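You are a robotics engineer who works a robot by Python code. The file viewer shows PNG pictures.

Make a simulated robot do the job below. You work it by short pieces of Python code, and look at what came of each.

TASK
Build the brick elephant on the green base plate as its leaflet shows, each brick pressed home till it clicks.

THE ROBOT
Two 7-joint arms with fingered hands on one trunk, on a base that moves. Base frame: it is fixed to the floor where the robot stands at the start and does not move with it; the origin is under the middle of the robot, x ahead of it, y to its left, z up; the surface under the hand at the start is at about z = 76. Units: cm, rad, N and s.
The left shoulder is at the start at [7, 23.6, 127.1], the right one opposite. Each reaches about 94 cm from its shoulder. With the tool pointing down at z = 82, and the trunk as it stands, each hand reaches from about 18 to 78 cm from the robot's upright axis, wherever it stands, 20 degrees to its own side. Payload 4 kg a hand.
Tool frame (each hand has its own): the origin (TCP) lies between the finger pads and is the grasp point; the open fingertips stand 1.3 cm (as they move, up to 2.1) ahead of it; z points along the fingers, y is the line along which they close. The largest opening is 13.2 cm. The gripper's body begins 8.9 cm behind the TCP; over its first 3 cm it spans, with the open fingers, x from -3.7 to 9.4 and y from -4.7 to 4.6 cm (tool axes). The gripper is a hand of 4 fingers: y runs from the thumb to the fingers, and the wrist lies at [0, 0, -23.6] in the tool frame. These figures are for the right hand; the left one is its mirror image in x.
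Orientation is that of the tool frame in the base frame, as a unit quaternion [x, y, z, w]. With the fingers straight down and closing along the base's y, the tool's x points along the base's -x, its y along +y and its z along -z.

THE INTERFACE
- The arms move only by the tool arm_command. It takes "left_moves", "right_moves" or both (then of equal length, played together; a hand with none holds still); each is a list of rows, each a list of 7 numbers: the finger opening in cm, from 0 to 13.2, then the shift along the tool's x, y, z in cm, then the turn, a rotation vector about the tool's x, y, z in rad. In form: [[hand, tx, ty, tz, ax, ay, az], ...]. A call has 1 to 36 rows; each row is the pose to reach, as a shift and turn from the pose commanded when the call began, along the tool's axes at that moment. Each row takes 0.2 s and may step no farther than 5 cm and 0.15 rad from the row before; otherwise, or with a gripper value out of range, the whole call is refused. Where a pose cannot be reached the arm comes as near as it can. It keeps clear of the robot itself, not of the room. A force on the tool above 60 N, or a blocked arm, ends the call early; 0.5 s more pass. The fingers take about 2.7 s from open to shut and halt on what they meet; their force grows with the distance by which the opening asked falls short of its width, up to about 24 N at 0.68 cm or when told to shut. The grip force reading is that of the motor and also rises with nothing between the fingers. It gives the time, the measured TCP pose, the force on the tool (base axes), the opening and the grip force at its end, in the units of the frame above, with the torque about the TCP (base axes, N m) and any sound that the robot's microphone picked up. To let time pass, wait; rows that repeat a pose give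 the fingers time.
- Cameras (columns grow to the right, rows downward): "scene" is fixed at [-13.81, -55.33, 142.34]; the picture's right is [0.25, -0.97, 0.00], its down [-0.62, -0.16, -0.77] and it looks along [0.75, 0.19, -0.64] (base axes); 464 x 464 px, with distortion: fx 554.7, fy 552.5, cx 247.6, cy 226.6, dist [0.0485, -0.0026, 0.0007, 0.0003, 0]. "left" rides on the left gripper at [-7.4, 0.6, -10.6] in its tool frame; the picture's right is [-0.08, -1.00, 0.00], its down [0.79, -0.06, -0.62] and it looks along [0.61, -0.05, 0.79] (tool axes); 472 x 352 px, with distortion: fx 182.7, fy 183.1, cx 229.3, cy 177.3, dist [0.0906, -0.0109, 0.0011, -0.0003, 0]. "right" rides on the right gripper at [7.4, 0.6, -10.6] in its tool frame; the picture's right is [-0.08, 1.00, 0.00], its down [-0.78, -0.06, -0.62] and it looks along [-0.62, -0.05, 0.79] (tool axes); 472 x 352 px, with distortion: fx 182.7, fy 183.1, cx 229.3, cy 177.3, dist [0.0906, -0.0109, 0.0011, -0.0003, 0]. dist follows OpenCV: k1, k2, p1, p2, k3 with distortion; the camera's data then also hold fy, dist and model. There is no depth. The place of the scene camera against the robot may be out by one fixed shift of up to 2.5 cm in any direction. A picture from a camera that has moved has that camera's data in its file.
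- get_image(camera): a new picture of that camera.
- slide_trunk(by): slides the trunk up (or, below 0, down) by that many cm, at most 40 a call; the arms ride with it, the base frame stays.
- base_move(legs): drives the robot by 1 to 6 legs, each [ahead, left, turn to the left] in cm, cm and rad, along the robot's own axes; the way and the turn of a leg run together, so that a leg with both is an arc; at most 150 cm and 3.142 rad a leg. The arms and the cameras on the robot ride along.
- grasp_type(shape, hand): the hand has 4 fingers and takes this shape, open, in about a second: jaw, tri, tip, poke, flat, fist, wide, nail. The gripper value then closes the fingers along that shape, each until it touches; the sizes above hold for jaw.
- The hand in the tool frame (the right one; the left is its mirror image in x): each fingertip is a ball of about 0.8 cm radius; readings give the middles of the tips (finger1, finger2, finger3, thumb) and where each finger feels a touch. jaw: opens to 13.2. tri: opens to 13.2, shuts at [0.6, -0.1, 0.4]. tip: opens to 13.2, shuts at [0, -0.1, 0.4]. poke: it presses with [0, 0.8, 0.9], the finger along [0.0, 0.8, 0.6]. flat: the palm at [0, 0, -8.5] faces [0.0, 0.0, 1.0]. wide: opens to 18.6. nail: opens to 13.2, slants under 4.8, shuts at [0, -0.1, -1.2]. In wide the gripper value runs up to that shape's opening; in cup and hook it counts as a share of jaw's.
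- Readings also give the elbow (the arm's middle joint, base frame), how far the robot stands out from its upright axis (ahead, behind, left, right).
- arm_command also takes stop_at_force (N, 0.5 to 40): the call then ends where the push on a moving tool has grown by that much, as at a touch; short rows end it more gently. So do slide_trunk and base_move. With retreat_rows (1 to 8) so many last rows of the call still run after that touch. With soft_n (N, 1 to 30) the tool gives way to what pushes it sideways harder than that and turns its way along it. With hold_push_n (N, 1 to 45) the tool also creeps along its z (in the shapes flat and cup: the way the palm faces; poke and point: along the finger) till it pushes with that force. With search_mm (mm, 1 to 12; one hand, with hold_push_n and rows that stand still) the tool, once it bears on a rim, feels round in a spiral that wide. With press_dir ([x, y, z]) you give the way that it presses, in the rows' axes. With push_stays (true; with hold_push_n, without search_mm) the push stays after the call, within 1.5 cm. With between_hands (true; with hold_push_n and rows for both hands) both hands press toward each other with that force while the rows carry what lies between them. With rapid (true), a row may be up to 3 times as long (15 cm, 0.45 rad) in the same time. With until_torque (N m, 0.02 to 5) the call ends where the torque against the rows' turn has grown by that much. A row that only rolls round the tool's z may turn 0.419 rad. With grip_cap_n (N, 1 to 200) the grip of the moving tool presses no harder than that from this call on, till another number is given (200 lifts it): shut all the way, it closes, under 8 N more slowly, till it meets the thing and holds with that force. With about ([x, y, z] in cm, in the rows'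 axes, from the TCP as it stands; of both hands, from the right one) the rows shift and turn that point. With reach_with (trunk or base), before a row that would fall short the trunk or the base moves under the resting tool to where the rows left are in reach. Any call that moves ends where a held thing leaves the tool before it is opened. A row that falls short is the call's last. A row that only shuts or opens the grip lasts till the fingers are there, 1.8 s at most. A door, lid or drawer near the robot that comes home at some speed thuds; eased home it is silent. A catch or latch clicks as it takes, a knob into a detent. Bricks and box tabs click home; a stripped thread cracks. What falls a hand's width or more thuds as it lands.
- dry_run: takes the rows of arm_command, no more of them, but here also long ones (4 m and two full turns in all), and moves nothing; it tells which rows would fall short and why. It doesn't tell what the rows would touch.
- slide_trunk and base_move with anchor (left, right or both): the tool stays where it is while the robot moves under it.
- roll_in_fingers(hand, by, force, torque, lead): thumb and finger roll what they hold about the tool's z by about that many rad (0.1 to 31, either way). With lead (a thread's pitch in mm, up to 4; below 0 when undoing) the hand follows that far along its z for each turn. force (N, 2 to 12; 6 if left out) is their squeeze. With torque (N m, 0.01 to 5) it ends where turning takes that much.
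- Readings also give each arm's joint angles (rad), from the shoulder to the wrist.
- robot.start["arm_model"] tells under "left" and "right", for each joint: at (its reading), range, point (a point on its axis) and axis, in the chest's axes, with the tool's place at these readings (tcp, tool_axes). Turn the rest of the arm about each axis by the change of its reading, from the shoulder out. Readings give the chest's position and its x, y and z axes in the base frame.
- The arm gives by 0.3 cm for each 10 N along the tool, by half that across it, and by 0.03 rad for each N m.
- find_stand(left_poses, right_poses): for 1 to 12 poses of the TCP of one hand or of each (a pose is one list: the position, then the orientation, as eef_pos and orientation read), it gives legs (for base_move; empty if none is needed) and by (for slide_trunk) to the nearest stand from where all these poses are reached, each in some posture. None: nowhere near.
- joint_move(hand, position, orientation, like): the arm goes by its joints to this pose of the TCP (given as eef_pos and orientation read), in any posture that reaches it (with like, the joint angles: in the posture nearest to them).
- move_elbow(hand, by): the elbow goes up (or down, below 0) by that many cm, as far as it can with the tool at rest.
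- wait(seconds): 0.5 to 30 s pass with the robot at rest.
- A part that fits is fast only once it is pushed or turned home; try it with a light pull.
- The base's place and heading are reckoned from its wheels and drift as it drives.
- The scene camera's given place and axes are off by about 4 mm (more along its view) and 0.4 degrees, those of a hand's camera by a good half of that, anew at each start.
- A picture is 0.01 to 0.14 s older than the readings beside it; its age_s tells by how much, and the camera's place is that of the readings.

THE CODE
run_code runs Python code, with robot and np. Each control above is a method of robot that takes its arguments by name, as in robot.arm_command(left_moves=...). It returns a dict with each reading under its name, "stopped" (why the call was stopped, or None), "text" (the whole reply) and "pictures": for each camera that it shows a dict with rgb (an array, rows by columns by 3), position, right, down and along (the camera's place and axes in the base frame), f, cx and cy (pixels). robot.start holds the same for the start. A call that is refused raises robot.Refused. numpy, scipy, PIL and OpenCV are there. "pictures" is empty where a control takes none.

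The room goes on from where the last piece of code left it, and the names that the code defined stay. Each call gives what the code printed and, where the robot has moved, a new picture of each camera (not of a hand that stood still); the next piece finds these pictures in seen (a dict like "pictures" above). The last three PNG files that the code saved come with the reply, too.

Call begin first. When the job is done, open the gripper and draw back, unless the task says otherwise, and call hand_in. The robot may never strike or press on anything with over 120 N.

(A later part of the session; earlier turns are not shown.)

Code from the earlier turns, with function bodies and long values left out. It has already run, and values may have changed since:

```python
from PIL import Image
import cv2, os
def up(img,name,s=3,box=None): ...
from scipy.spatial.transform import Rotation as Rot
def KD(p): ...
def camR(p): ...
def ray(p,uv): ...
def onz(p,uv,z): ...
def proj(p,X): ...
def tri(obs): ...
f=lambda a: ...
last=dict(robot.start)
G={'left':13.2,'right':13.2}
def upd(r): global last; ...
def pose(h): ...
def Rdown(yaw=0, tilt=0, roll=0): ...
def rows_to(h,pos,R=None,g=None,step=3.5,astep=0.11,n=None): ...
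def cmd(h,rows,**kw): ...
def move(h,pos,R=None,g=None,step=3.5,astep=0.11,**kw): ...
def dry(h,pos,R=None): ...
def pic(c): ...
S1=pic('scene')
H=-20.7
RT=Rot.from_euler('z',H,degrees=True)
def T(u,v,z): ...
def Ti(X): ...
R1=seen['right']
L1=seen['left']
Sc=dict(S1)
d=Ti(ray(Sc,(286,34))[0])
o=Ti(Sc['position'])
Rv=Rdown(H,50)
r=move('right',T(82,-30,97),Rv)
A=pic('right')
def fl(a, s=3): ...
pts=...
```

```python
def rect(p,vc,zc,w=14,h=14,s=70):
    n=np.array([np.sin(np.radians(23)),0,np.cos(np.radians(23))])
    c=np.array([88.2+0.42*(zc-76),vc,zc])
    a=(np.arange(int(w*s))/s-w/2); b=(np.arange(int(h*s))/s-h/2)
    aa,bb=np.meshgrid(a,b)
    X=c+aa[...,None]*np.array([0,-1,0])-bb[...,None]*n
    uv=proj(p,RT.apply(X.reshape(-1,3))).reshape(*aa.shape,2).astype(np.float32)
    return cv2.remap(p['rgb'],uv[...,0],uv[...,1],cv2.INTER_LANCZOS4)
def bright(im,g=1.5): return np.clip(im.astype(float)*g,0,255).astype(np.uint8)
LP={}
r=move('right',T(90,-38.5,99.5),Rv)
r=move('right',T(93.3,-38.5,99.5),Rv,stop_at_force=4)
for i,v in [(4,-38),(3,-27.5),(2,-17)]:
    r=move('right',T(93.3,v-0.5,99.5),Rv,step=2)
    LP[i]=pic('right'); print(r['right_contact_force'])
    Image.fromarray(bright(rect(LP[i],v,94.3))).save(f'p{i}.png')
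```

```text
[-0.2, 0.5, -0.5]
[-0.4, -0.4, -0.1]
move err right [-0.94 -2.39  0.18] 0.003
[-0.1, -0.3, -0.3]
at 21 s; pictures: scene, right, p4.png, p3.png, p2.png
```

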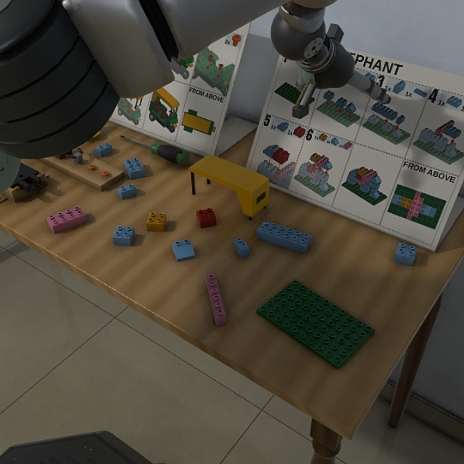

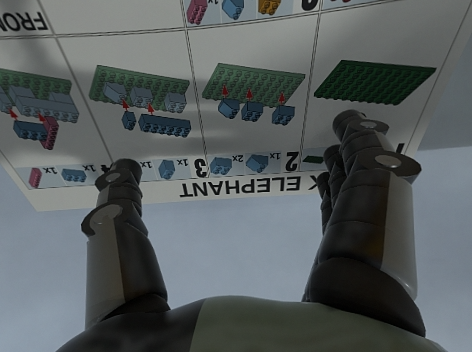

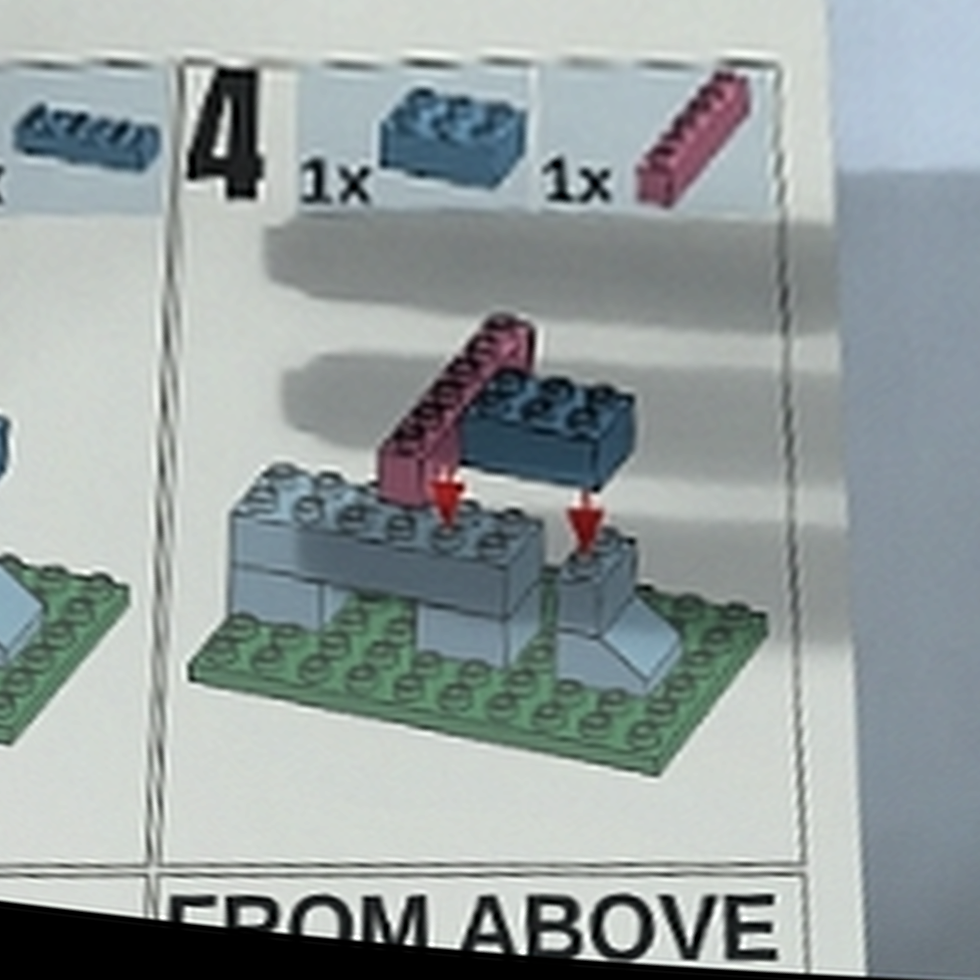

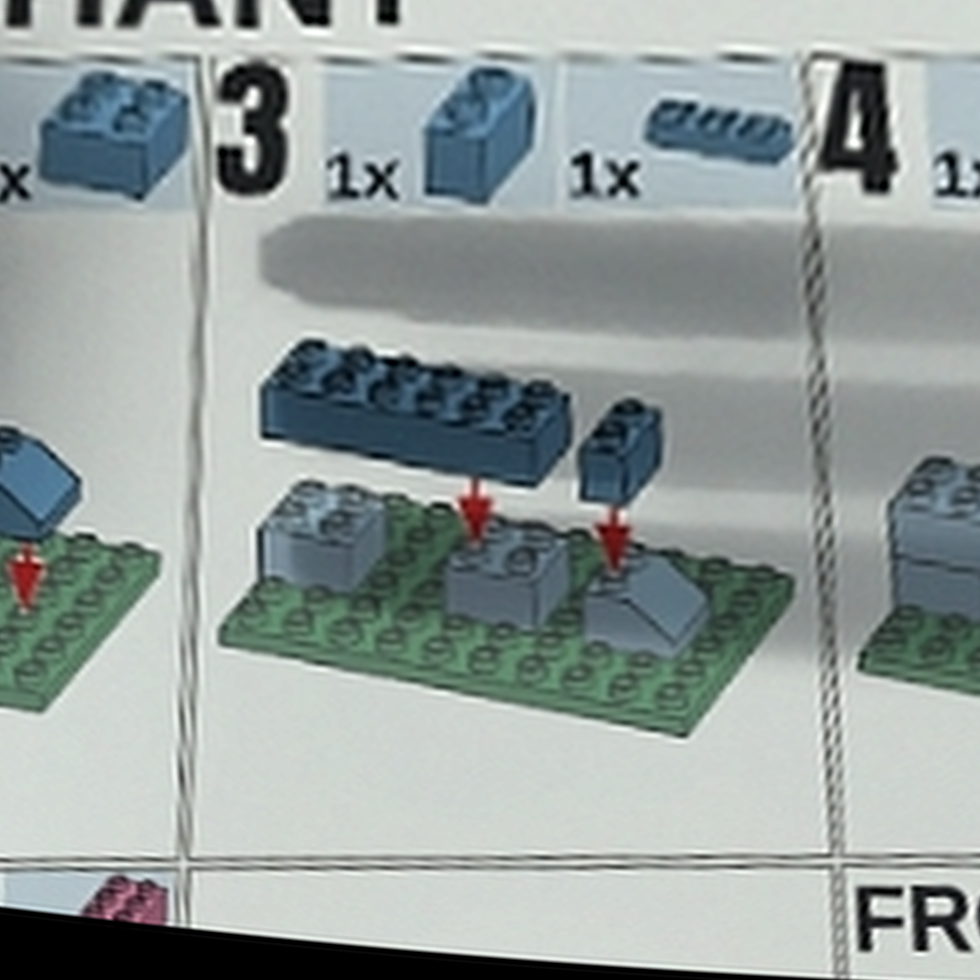

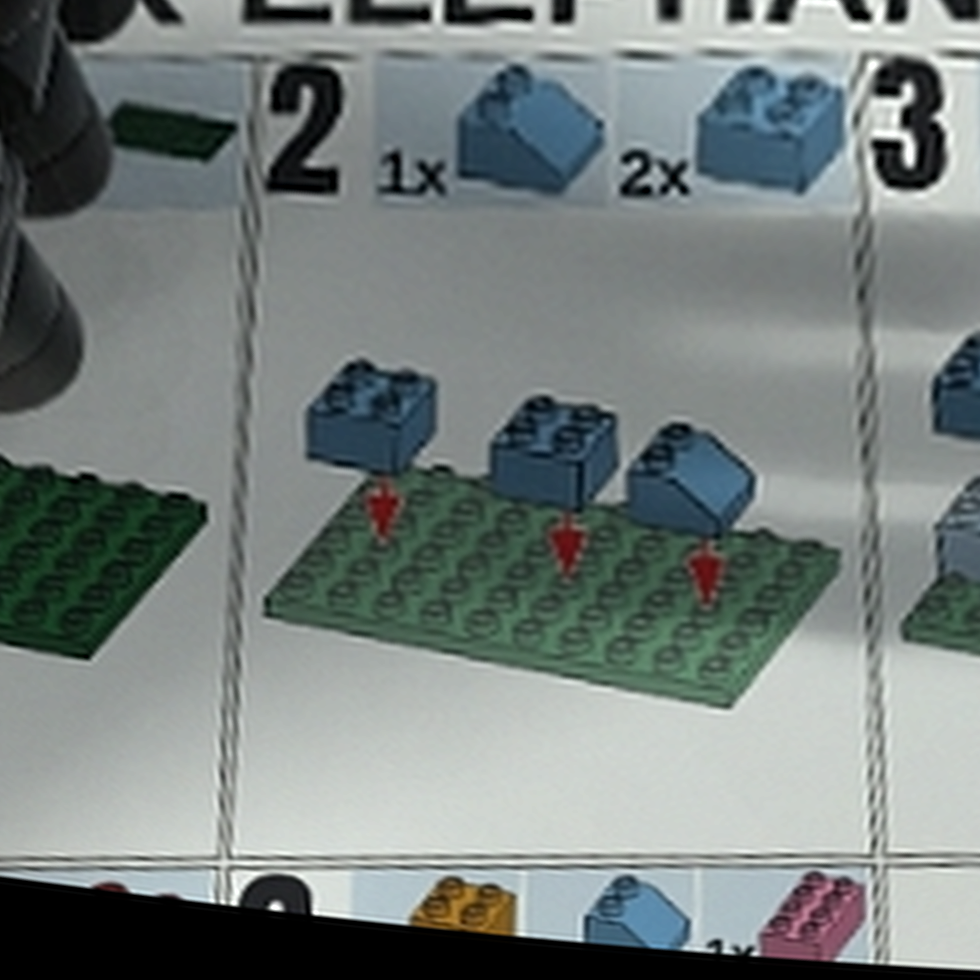

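```python
print(last['right_joint angles'],last['right_elbow'])
r=move('right',T(88,-38.5,97),Rv)
print(dry('right',T(88,-38.5,88),Rv))
r=move('right',T(88,-38.5,88),Rv,stop_at_force=4)
for i,v in [(8,-38),(7,-27.5),(6,-17)]:
    r=move('right',T(88,min(v-0.5,-20),88),Rv,step=2)
    LP[i]=pic('right'); print(r['right_contact_force'])
    Image.fromarray(bright(rect(LP[i],v,82.5))).save(f'p{i}.png')
```

```text
[-1.145, 2.564, 0.775, 1.838, -0.59, -0.599, 1.101] [39.3, -58.63, 137.25]
every row is in reach
right fingertips at the last pose, as now bent (base frame): [[70.3, -59.6, 85.8], [71.7, -60.1, 87.6], [73.1, -60.7, 89.4], [66.4, -74.1, 87.7]]
[0.6, 0.1, -0.2]
move err right [-1.68 -4.13  0.17] 0.007
[-0.5, 0.2, 0.5]
move err right [ -4.29 -10.81   0.27] 0.007
[-0.5, -0.7, -0.4]
at 30 s; pictures: scene, right, p8.png, p7.png, p6.png
```

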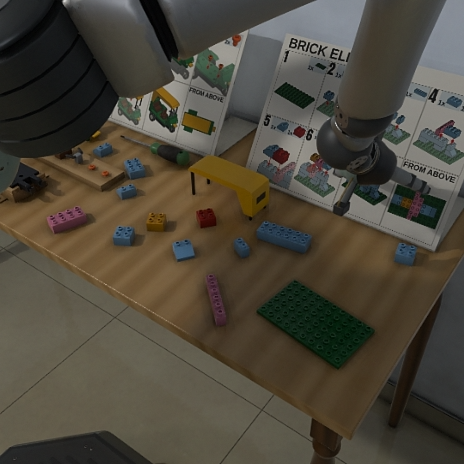

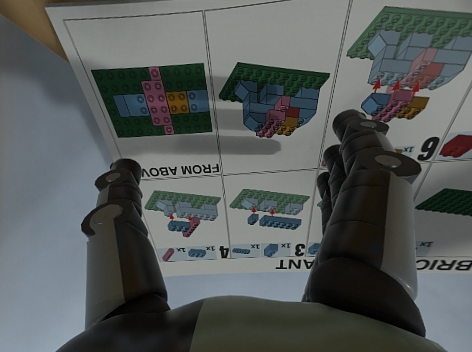

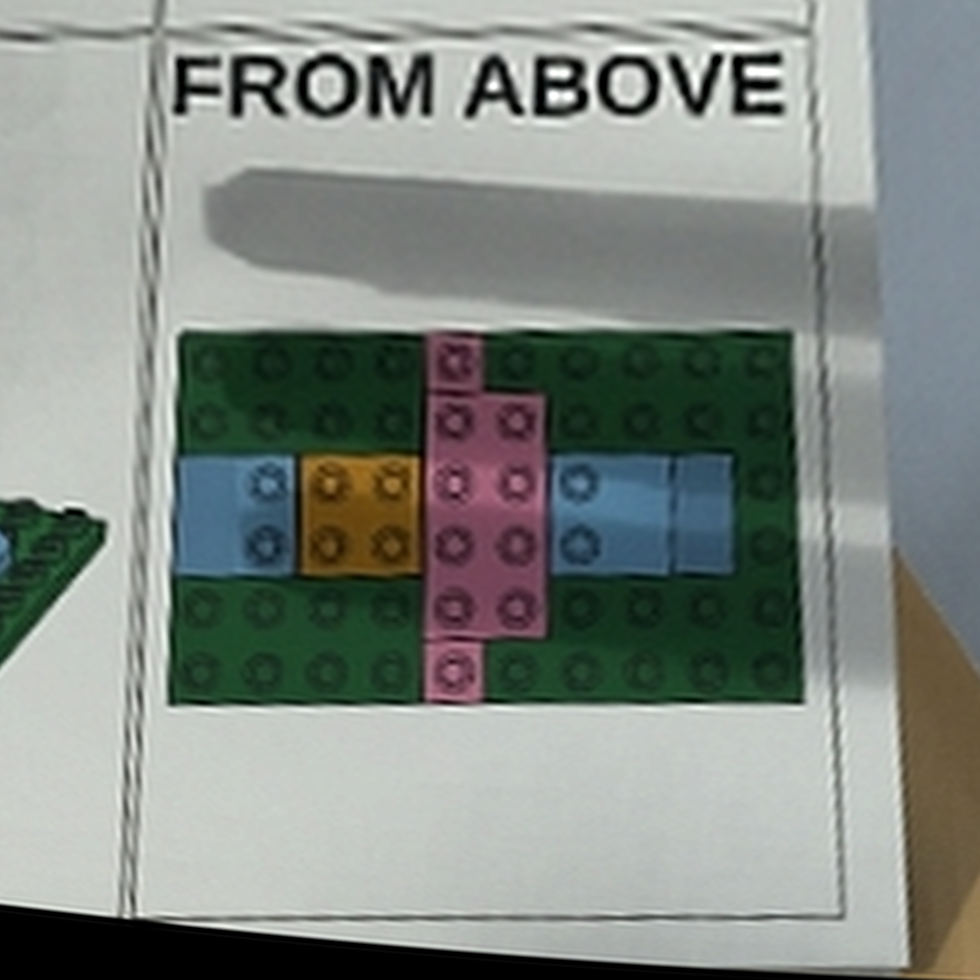

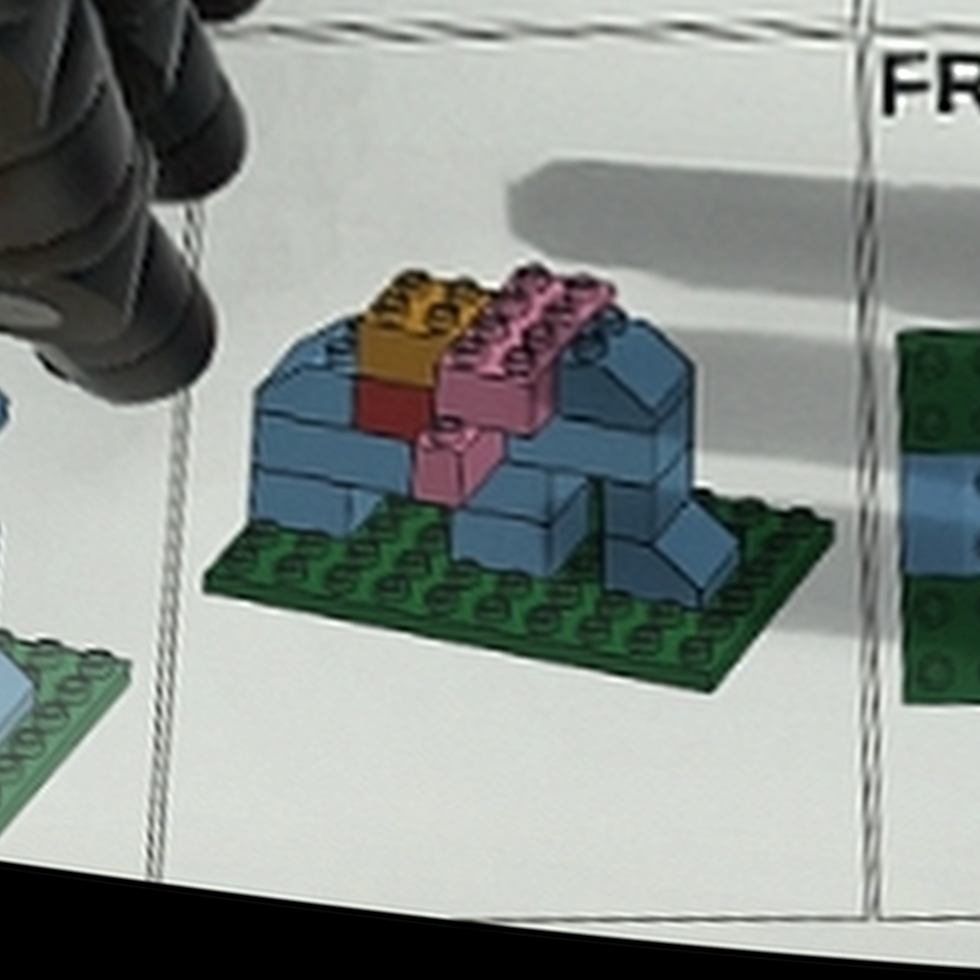

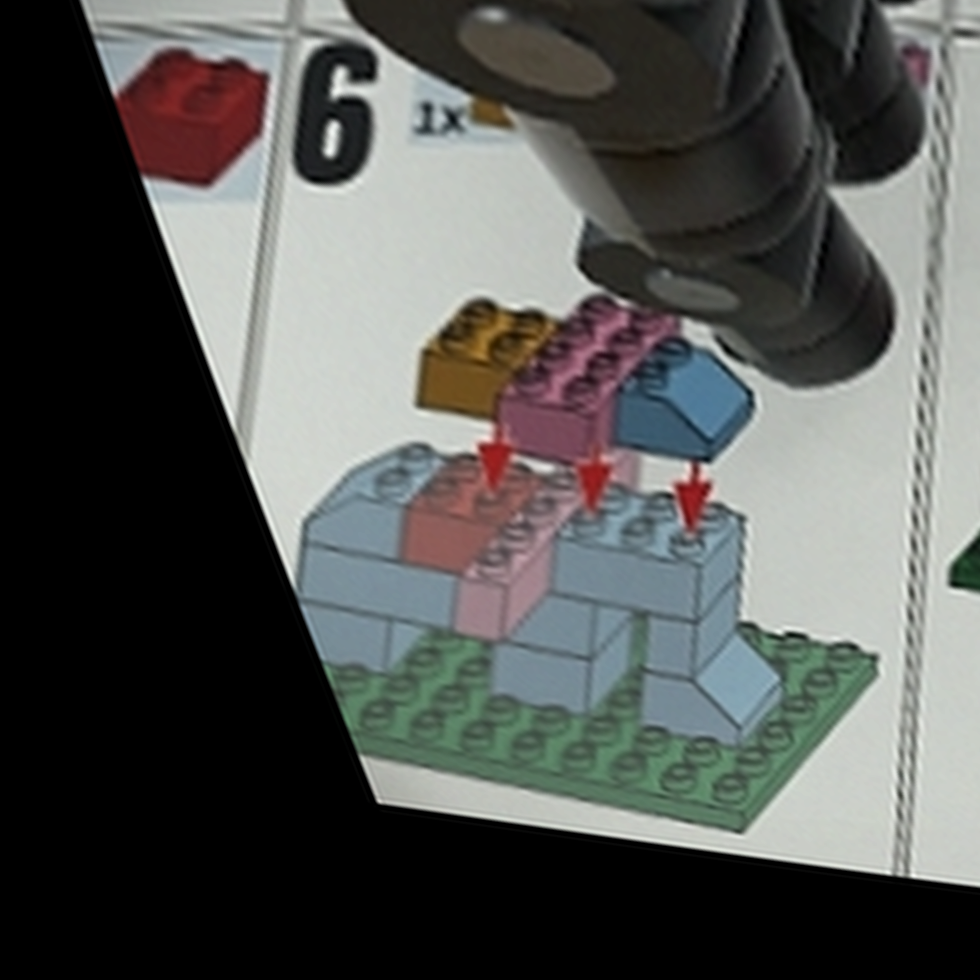

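```python
r=move('right',T(80,-36,96),Rv)
r=move('right',T(61,-34,90),Rdown(H))
print(r['right_joint angles'],r['right_elbow'],r['text'].split('\n')[-7:])
C0=pic('right'); up(bright(C0['rgb']),'a.png',3)
for s in ['tri','tip']:
    r=upd(robot.grasp_type(shape=s,hand='right')); print(s,r['right_fingertips'],r['right_finger_gap'])
    for g in (6,3.2):
        r=cmd('right',[[g,0,0,0,0,0,0]]*3); print(g,r['right_fingertips'],r['right_finger_gap'])
    q=pic('right'); up(bright(q['rgb']),s+'.png',2)
```

```text
[-0.752, 2.34, 0.204, 2.251, -0.703, 0.04, 1.08] [28.24, -62.05, 142.75] ['right_elbow: [28.24, -62.05, 142.75]', "right joints allow a turn about the tool's z of: [1.92, -4.014]", 'trunk travel left (down, up): [-74.9, 19.1]', 'robot x, y, heading: [20.54, -7.95, -0.362]', 'stands out: [45.4, 28.8, 60.2, 56.4]', 'chest position: [21.17, -7.99, 126.69]', 'chest axes: [[0.9346, -0.3558, -0.0029], [0.3558, 0.9346, -0.0002], [0.0028, -0.0008, 1.0]]']
tri [[2.27, 7.38, 0.46], [-0.04, 7.36, 0.51], [-2.29, 10.13, -1.07], [0.0, -7.59, 0.42]] 13.2
6 [[2.33, 3.65, 0.48], [-0.03, 3.63, 0.55], [-2.31, 10.24, -1.12], [-0.05, -3.98, 0.41]] 6.0
3.2 [[2.27, 2.41, 0.62], [-0.02, 2.48, 0.62], [-2.33, 10.0, -1.1], [-0.03, -2.47, 0.36]] 3.1
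tip [[2.24, 9.41, -0.55], [0.04, 7.29, 0.64], [-2.33, 10.0, -1.1], [0.04, -7.21, 0.53]] 13.15
6 [[2.26, 10.15, -1.25], [0.05, 3.75, 0.49], [-2.34, 10.34, -1.33], [0.07, -4.0, 0.48]] 6.0
3.2 [[2.26, 10.15, -1.25], [0.09, 2.28, 0.55], [-2.31, 10.05, -1.07], [0.01, -2.48, 0.21]] 3.13
at 43 s; pictures: scene, right, a.png, tri.png, tip.png
```

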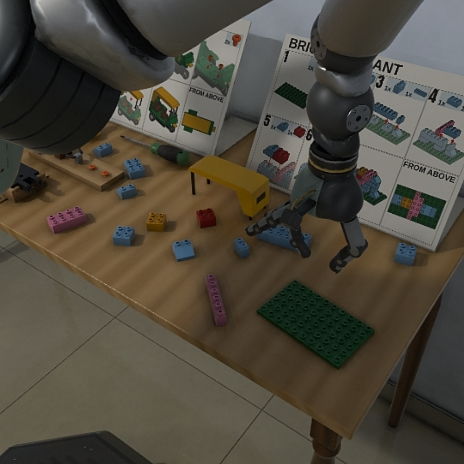

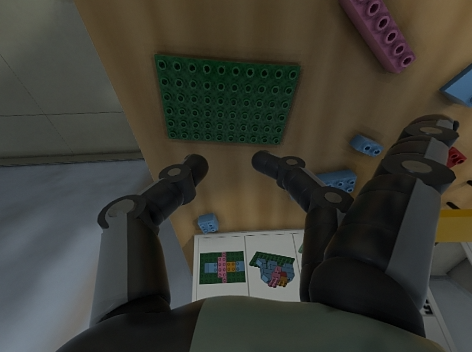

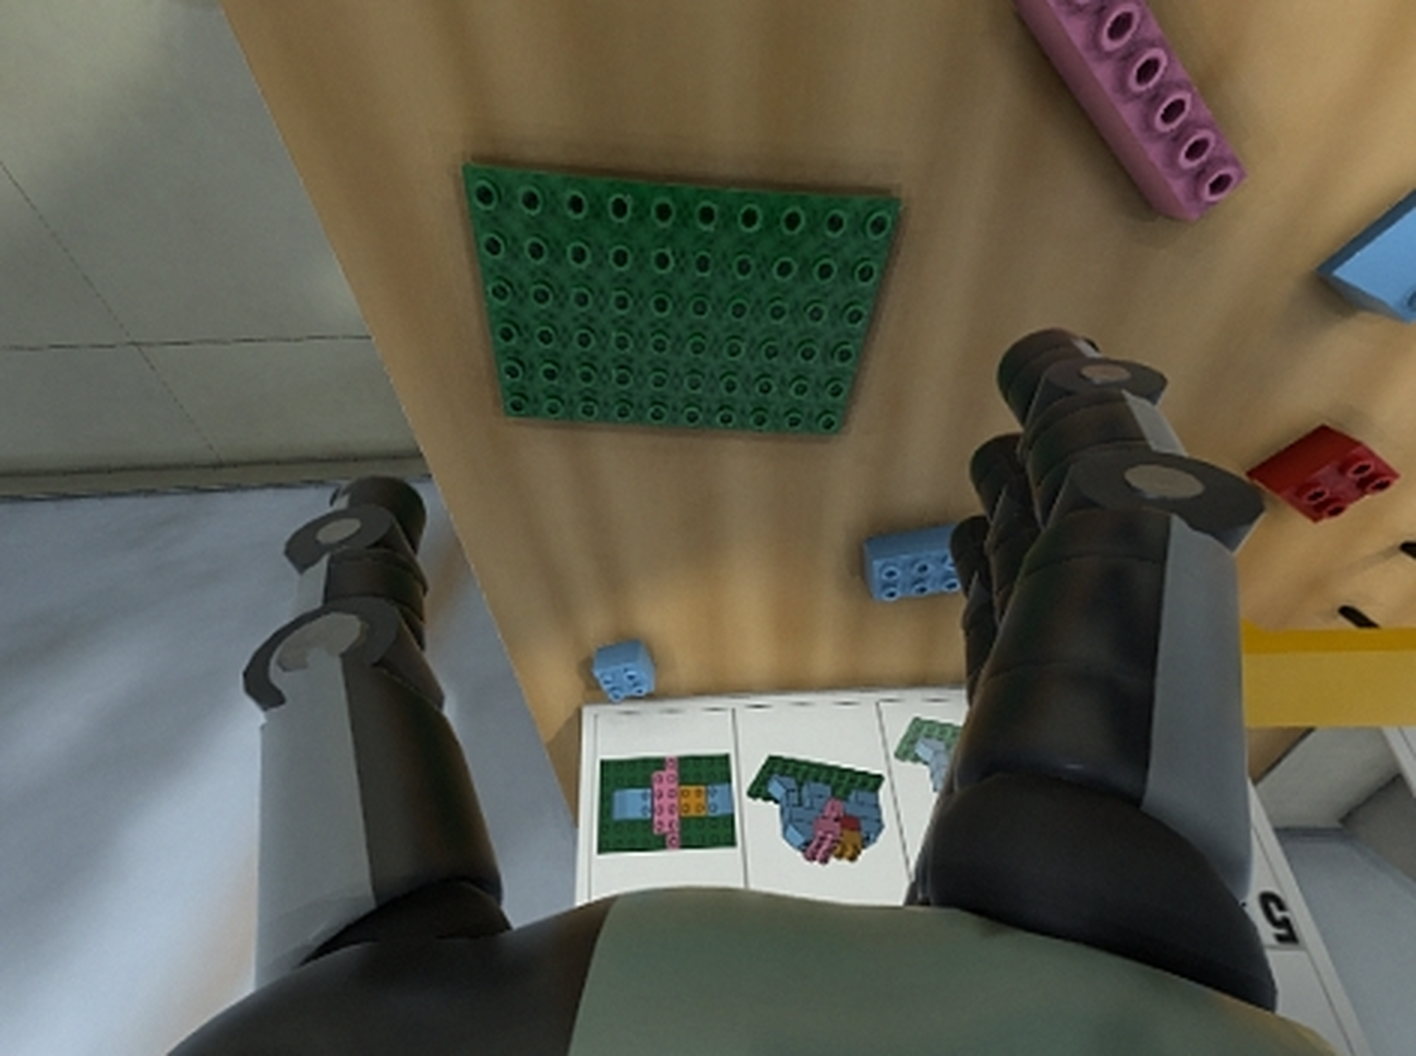

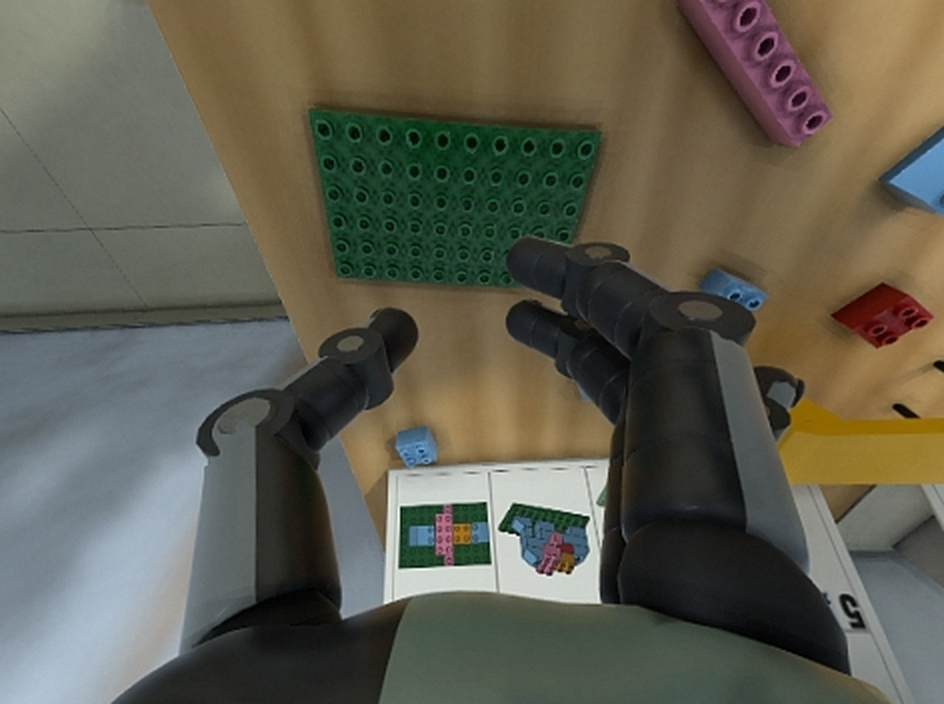

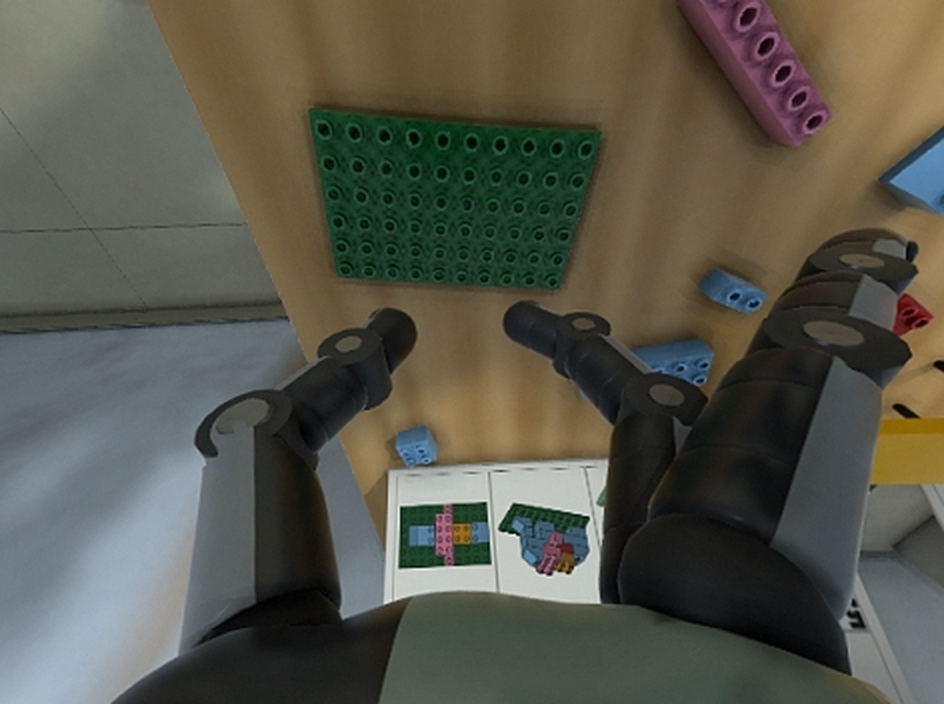

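```python
r=upd(robot.grasp_type(shape='jaw',hand='right')); G['right']=13.2
def snap(h):
    r=robot.get_image(camera=h); upd({k:v for k,v in r.items() if k!='pictures'})
    p=dict(r['pictures'][h])
    if h!='scene':
        p['tcp'],p['R']=pose(h); p['hand']=h; p['tips']=np.array(last[h+'_fingertips'])
    return p
r=robot.get_image(camera='right'); print(r.keys()); print(r['text'])
pc=onz(C0,[f((463,163)),f((900,198)),f((838,435)),f((505,415))],76.5); print(Ti(pc)); PC=pc.mean(0); print(Ti(PC))
CAL=[]
for yaw,dx,z in [(0,2,85),(45,3,84),(90,3,84),(90,0,81),(135,3,84),(180,3,84),(90,7,88),(-45,3,84),(-90,3,84),(-90,0,81),(0,0,81)]:
    R=Rdown(H+yaw); p=PC-R.apply([dx,0,0]); p[2]=z
    r=move('right',p,R); 
    robot.wait(seconds=0.5)
    CAL.append(snap('right')); print(yaw,pose('right')[0]-p,np.round(r['right_joint angles'],2))
im=np.vstack([np.hstack([bright(c['rgb']) for c in (CAL+CAL[:1])[i*4:i*4+4]]) for i in range(3)]); Image.fromarray(im).save('a.png')
```

```text
dict_keys(['stopped', 'text', 'taken', 'pictures'])
taken
[[ 55.32 -41.24  76.5 ]
 [ 57.58 -25.68  76.5 ]
 [ 67.08 -26.96  76.5 ]
 [ 64.74 -42.67  76.5 ]]
[ 61.18 -34.14  76.5 ]
0 [ 0.18  0.14 -0.13] [-0.96  2.4   0.26  2.11 -0.64 -0.    1.06]
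45 [-0.13  0.01  0.05] [-1.03  2.4   0.32  2.12 -0.64 -0.04  0.3 ]
90 [ 0.06  0.09 -0.03] [-1.03  2.37  0.35  2.18 -0.68 -0.09 -0.45]
90 [-0.11 -0.12  0.03] [-1.09  2.33  0.3   2.1  -0.62 -0.11 -0.56]
135 [-0.01  0.01  0.01] [-0.99  2.37  0.28  2.23 -0.65 -0.13 -1.24]
180 [-0.07  0.14  0.06] [-0.94  2.32  0.19  2.24 -0.62 -0.12 -2.09]
90 [ 0.18 -0.09  0.03] [-1.01  2.39  0.51  2.25 -0.81 -0.06 -0.31]
-45 [-0.24 -0.01 -0.27] [-1.05  2.2   0.41  2.06 -0.8  -0.04  1.7 ]
-90 [ 0.12 -0.08  0.23] [-1.01  2.12  0.39  2.11 -0.84 -0.08  2.45]
-90 [-0.13  0.13  0.06] [-1.15  2.26  0.4   2.09 -0.71 -0.13  2.55]
0 [ 0.28 -0.06 -0.07] [-1.08  2.39  0.25  2.1  -0.56 -0.09  1.04]
at 75 s; pictures: scene, right, a.png
```

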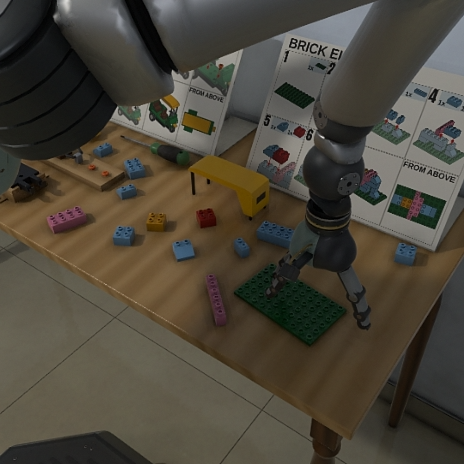

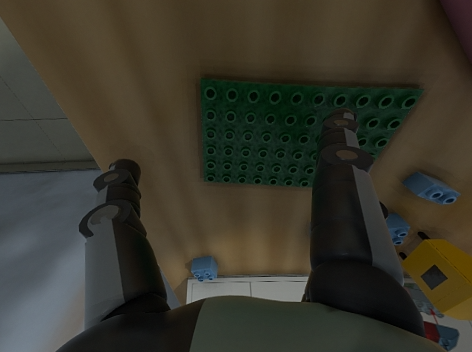

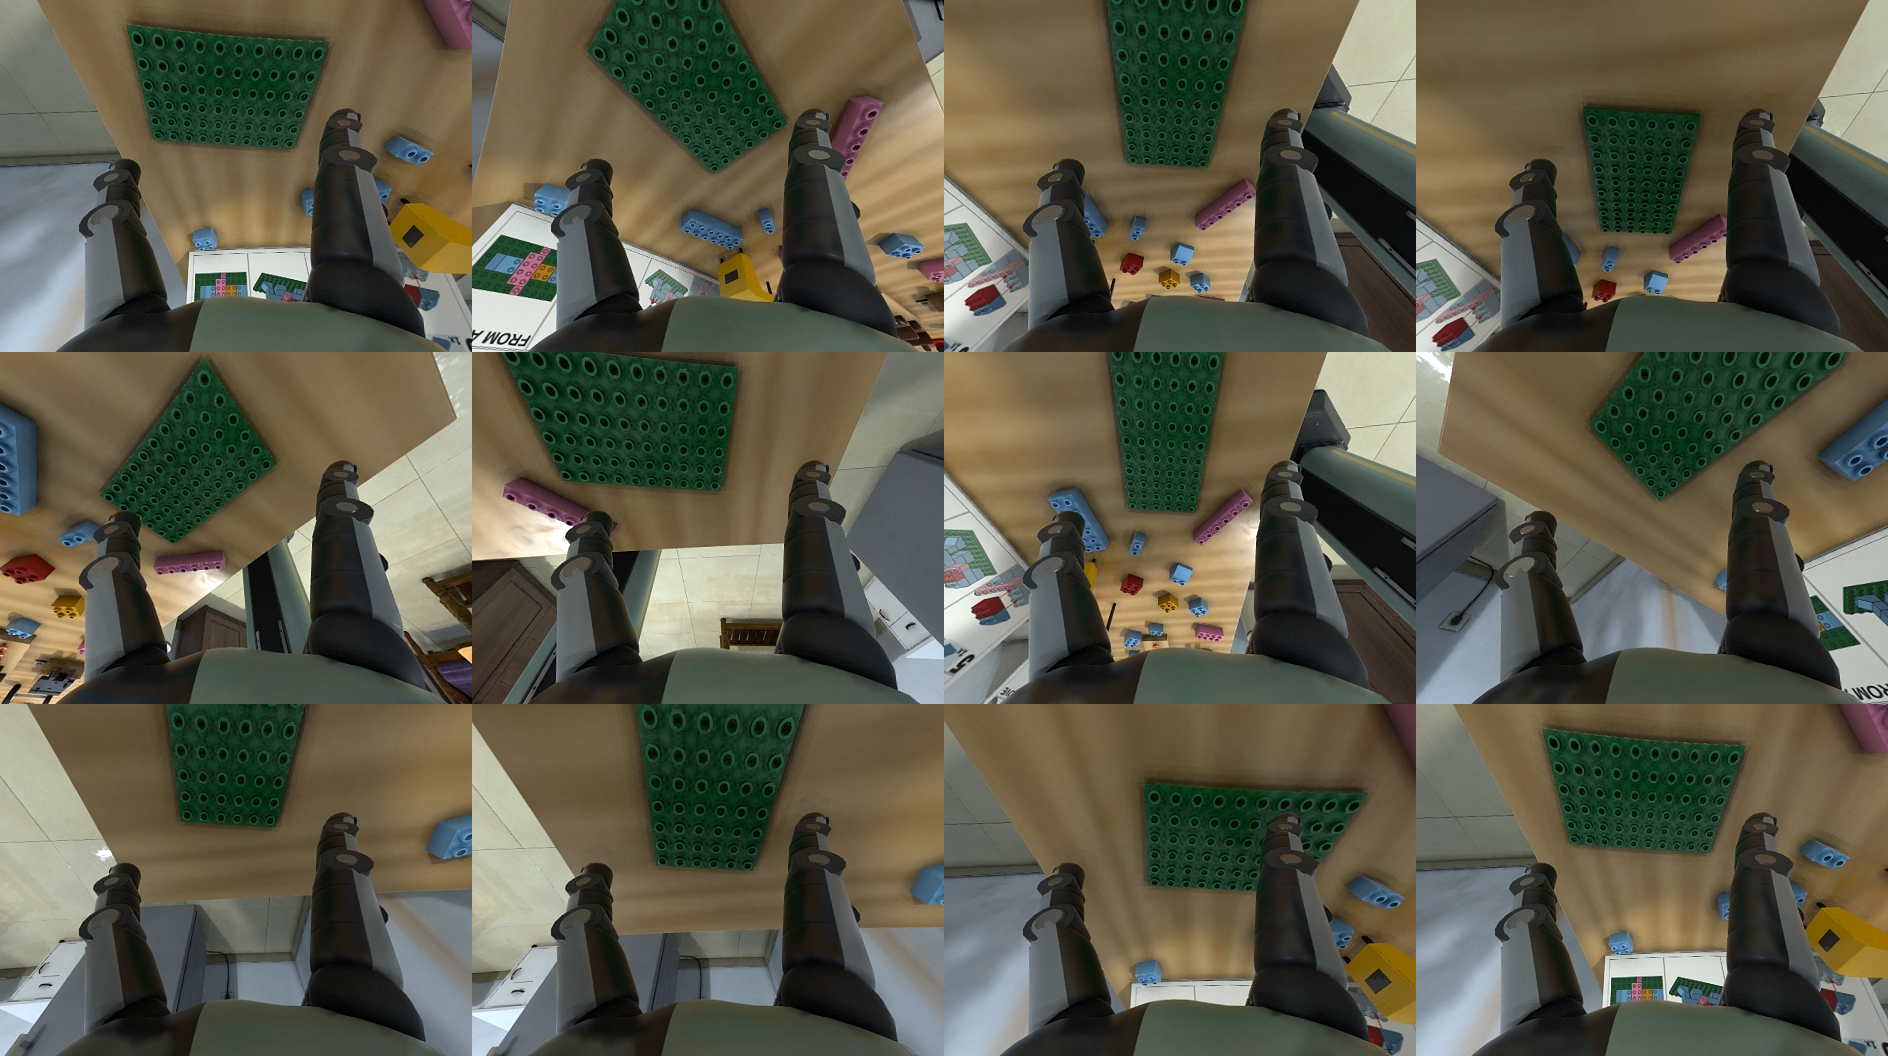

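```python
def topview(p,c,yaw,z,w,h,s=30,interp=cv2.INTER_CUBIC):
    # image x = local x (yaw direction), image y = -local y
    a=(np.arange(int(w*s))+0.5)/s-w/2; b=(np.arange(int(h*s))+0.5)/s-h/2
    aa,bb=np.meshgrid(a,b); cy,sy=np.cos(np.radians(yaw)),np.sin(np.radians(yaw))
    X=np.stack([c[0]+aa*cy+bb*sy,c[1]+aa*sy-bb*cy,np.full_like(aa,z)],-1)
    uv=fproj(p,X.reshape(-1,3)).reshape(*aa.shape,2).astype(np.float32)
    return cv2.remap(p['rgb'],uv[...,0],uv[...,1],interp)
def fproj(p,X):
    c=(np.asarray(X,float).reshape(-1,3)-np.array(p['position']))@camR(p)
    z=np.maximum(c[:,2],1e-3); x=c[:,0]/z;y=c[:,1]/z; r2=x*x+y*y; k1,k2,p1,p2,k3=p['dist']
    bad=r2>4; r2=np.minimum(r2,4)
    k=1+k1*r2+k2*r2*r2
    xd=x*k+2*p1*x*y+p2*(r2+2*x*x); yd=y*k+p1*(r2+2*y*y)+2*p2*x*y
    o=np.c_[xd*p['f']+p['cx'],yd*p['fy']+p['cy']]; o[bad]=-1000
    return o
ims=[bright(topview(c,PC,H-90,76.9,32,18,14),1.8) for c in [C0]+CAL]
Image.fromarray(np.vstack([np.hstack(ims[i*3:i*3+3]) for i in range(4)])).save('a.png')
up(bright(CAL[2]['rgb'],2),'b.png',6,(140,0,340,180))
r=upd(robot.wait(seconds=1)); print(r['text'])
```

```text
time: 76.1
left_eef_pos: [63.87, 6.21, 108.16]
left_orientation: [0.181, 0.983, 0.001, -0.001]
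left_contact_force: [-0.3, -0.8, 0.3]
left_mean force: [-0.04, -0.11, -0.15]
left_moment: [-0.02, -0.01, 0.0]
left_finger_gap: 13.17
left_gripper_force: 0.1
left_shape: jaw
left_fingertips: [[-2.33, 7.37, 0.54], [0.02, 7.45, 0.49], [2.32, 7.42, 0.53], [0.03, -7.66, 0.32]]
left_joint angles: [2.541, 1.061, -2.185, 2.457, -1.407, 0.475, -1.848]
left_elbow: [57.57, 34.45, 141.64]
right_eef_pos: [45.42, -53.63, 80.92]
right_orientation: [0.18, 0.984, -0.002, -0.001]
right_contact_force: [0.3, -0.8, -0.2]
right_mean force: [0.13, 0.13, -0.14]
right_moment: [0.01, -0.01, -0.05]
right_finger_gap: 13.17
right_gripper_force: 0.1
right_shape: jaw
right_fingertips: [[2.27, 7.02, 0.97], [0.02, 7.4, 0.55], [-2.3, 7.39, 0.57], [0.04, -7.51, 0.28]]
right_joint angles: [-1.075, 2.391, 0.246, 2.1, -0.564, -0.094, 1.045]
right_elbow: [33.28, -62.61, 136.41]
trunk travel left (down, up): [-74.9, 19.1]
robot x, y, heading: [20.54, -7.95, -0.362]
stands out: [45.8, 28.8, 60.2, 55.0]
chest position: [21.2, -7.93, 126.84]
chest axes: [[0.9346, -0.3557, -0.0028], [0.3557, 0.9346, 0.0], [0.0026, -0.001, 1.0]]
at 76 s; pictures: scene, a.png, b.png
```

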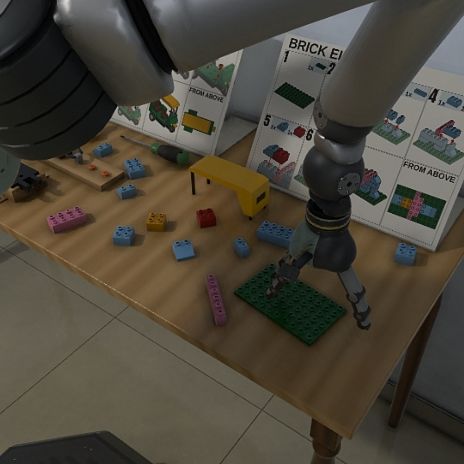

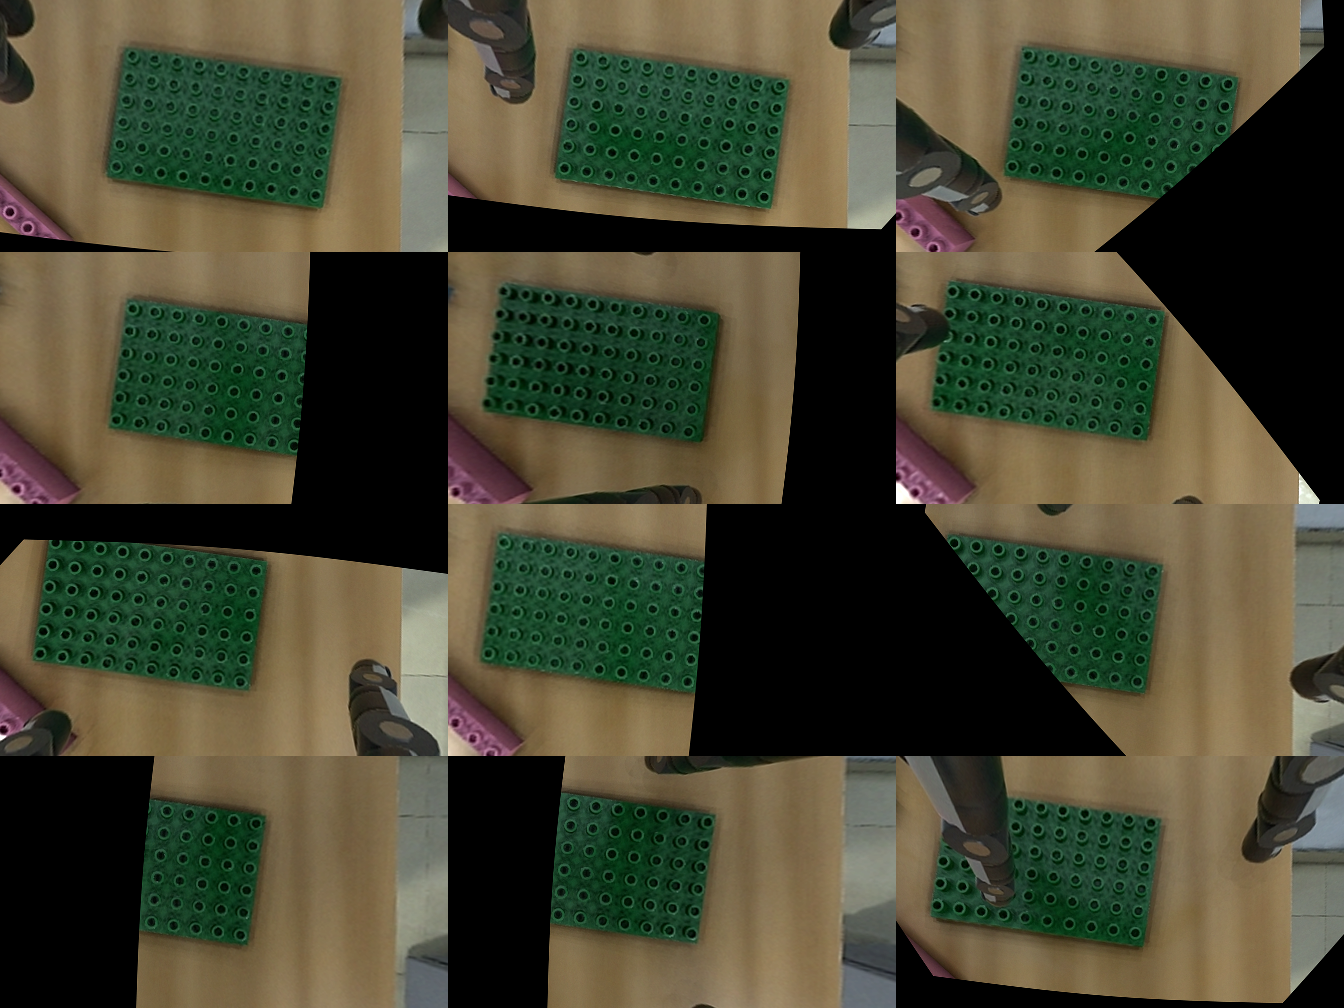

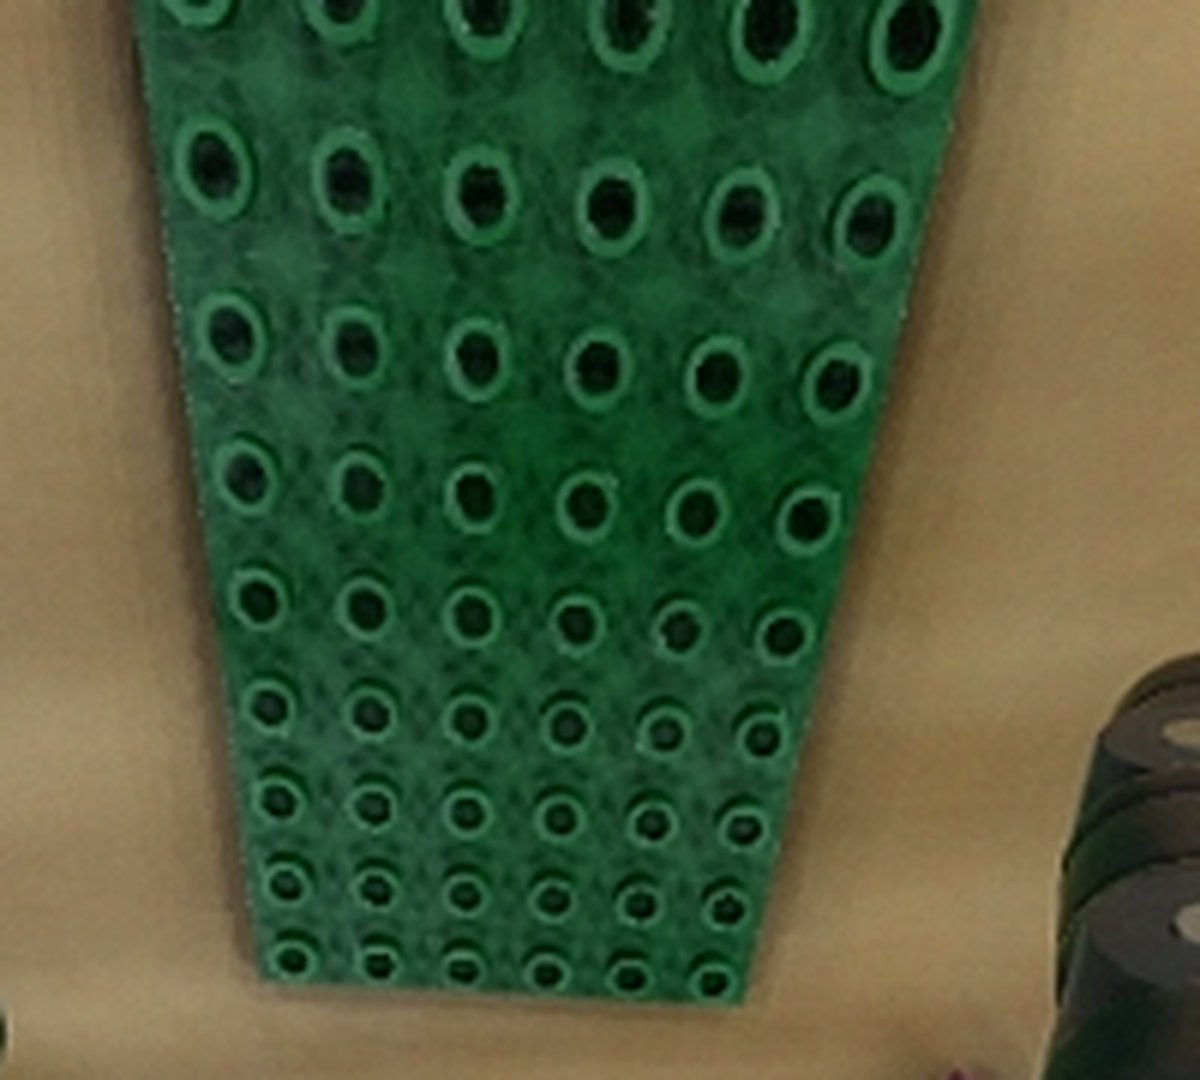

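```python
from scipy.optimize import least_squares
from scipy.ndimage import map_coordinates
def Tm(R,p):
    M=np.eye(4);M[:3,:3]=R.as_matrix() if hasattr(R,'as_matrix') else R;M[:3,3]=p;return M
def Tcam(p): return Tm(camR(p),p['position'])
def withT(p,M):
    q=dict(p);q['position']=M[:3,3].copy();q['right'],q['down'],q['along']=M[:3,0].copy(),M[:3,1].copy(),M[:3,2].copy();return q
def D6(x): return Tm(Rot.from_rotvec(x[3:6]),x[:3])
def Tpl(x,y,z,yaw): return Tm(Rot.from_euler('z',yaw,degrees=True),[x,y,z])
def app(M,X): X=np.asarray(X,float); return X@M[:3,:3].T+M[:3,3]
ang=np.linspace(0,2*np.pi,24,endpoint=False); CI=np.c_[np.cos(ang),np.sin(ang),0*ang]
def gray(p):
    if 'g' not in p: p['g']=np.log(p['rgb'].astype(float).sum(2)+15)
    return p['g']
def samp(p,X,img=None):
    sh=X.shape[:-1]; uv=fproj(p,X.reshape(-1,3))
    return map_coordinates(gray(p) if img is None else img,[uv[:,1],uv[:,0]],order=1,mode='nearest').reshape(sh)
def ringfind(p,M,c,rad=0.35,st=0.05,r0=0.40):
    # c stud-top centre in object frame M; returns refined centre (object frame) and score
    best=np.array(c,float)
    for rad_,st_ in ((rad,st),(st,st/4)):
        g=np.arange(-rad_,rad_+1e-6,st_); dx,dy=np.meshgrid(g,g); C=best+np.c_[dx.ravel(),dy.ravel(),0*dx.ravel()]
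        v=[samp(p,app(M,C[:,None,:]+r*CI[None])).mean(1) for r in (r0,r0-0.16,r0+0.16)]
        s=v[0]-0.5*v[1]-0.5*v[2]; i=np.argmax(s); best=C[i]
    return best,s[i]
PIT=1.6
GRID=np.array([[(c-4.5),(r-2.5),0] for c in range(10) for r in range(6)])
yaw0=H-90-8.2
PA=Tpl(PC[0],PC[1],76.9,yaw0); pb=PC+T(1.15,5.3,0); PB=Tpl(pb[0],pb[1],76.9,yaw0)
VIEWS=[C0]+CAL
# finger mask for the open jaw
def inside(uv,m=8): return (uv[:,0]>m)&(uv[:,0]<471-m)&(uv[:,1]>m)&(uv[:,1]<351-m)
def isgreen(p,uv):
    x,y=int(round(uv[0])),int(round(uv[1])); b=p['rgb'][max(y-5,0):y+6,max(x-5,0):x+6].astype(float)
    return ((b[...,1]>1.25*b[...,0])).mean()>0.85
def detect(p,M,pit=1.6,rad=0.35):
    out=[]
    uv=fproj(p,app(M,GRID*pit)); ok=inside(uv)
    for i in np.where(ok)[0]:
        if not isgreen(p,uv[i]):continue
        c,s=ringfind(p,M,GRID[i]*pit,rad); out.append((i,fproj(p,app(M,c))[0],s,c-GRID[i]*pit))
    return out
OBS=[detect(p,PA if k<4 else PB) for k,p in enumerate(VIEWS)]
for o in OBS: d=np.array([q[3] for q in o]);print(len(o),np.median([q[2] for q in o]).round(2),np.median(d,0),d.std(0))
```

```text
53 0.48 [0.02 0.04 0.  ] [0.01 0.01 0.  ]
54 0.71 [ 0.05 -0.08  0.  ] [0.01 0.01 0.  ]
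53 0.68 [0.   0.05 0.  ] [0.01 0.01 0.  ]
42 0.69 [ 0.04 -0.06  0.  ] [0.01 0.01 0.  ]
54 0.71 [-0.13 -0.01  0.  ] [0.03 0.02 0.  ]
56 0.72 [-0.09  0.02  0.  ] [0.01 0.01 0.  ]
56 0.82 [-0.15  0.09  0.  ] [0.02 0.02 0.  ]
50 0.57 [-0.15  0.09  0.  ] [0.01 0.01 0.  ]
39 0.75 [-0.02  0.11  0.  ] [0.01 0.01 0.  ]
30 0.75 [-0.11  0.05  0.  ] [0.02 0.02 0.  ]
42 0.83 [0.11 0.17 0.  ] [0.02 0.02 0.  ]
41 0.72 [-0.15  0.11  0.  ] [0.03 0.02 0.  ]
at 76 s; pictures: none, as the robot has not moved
```

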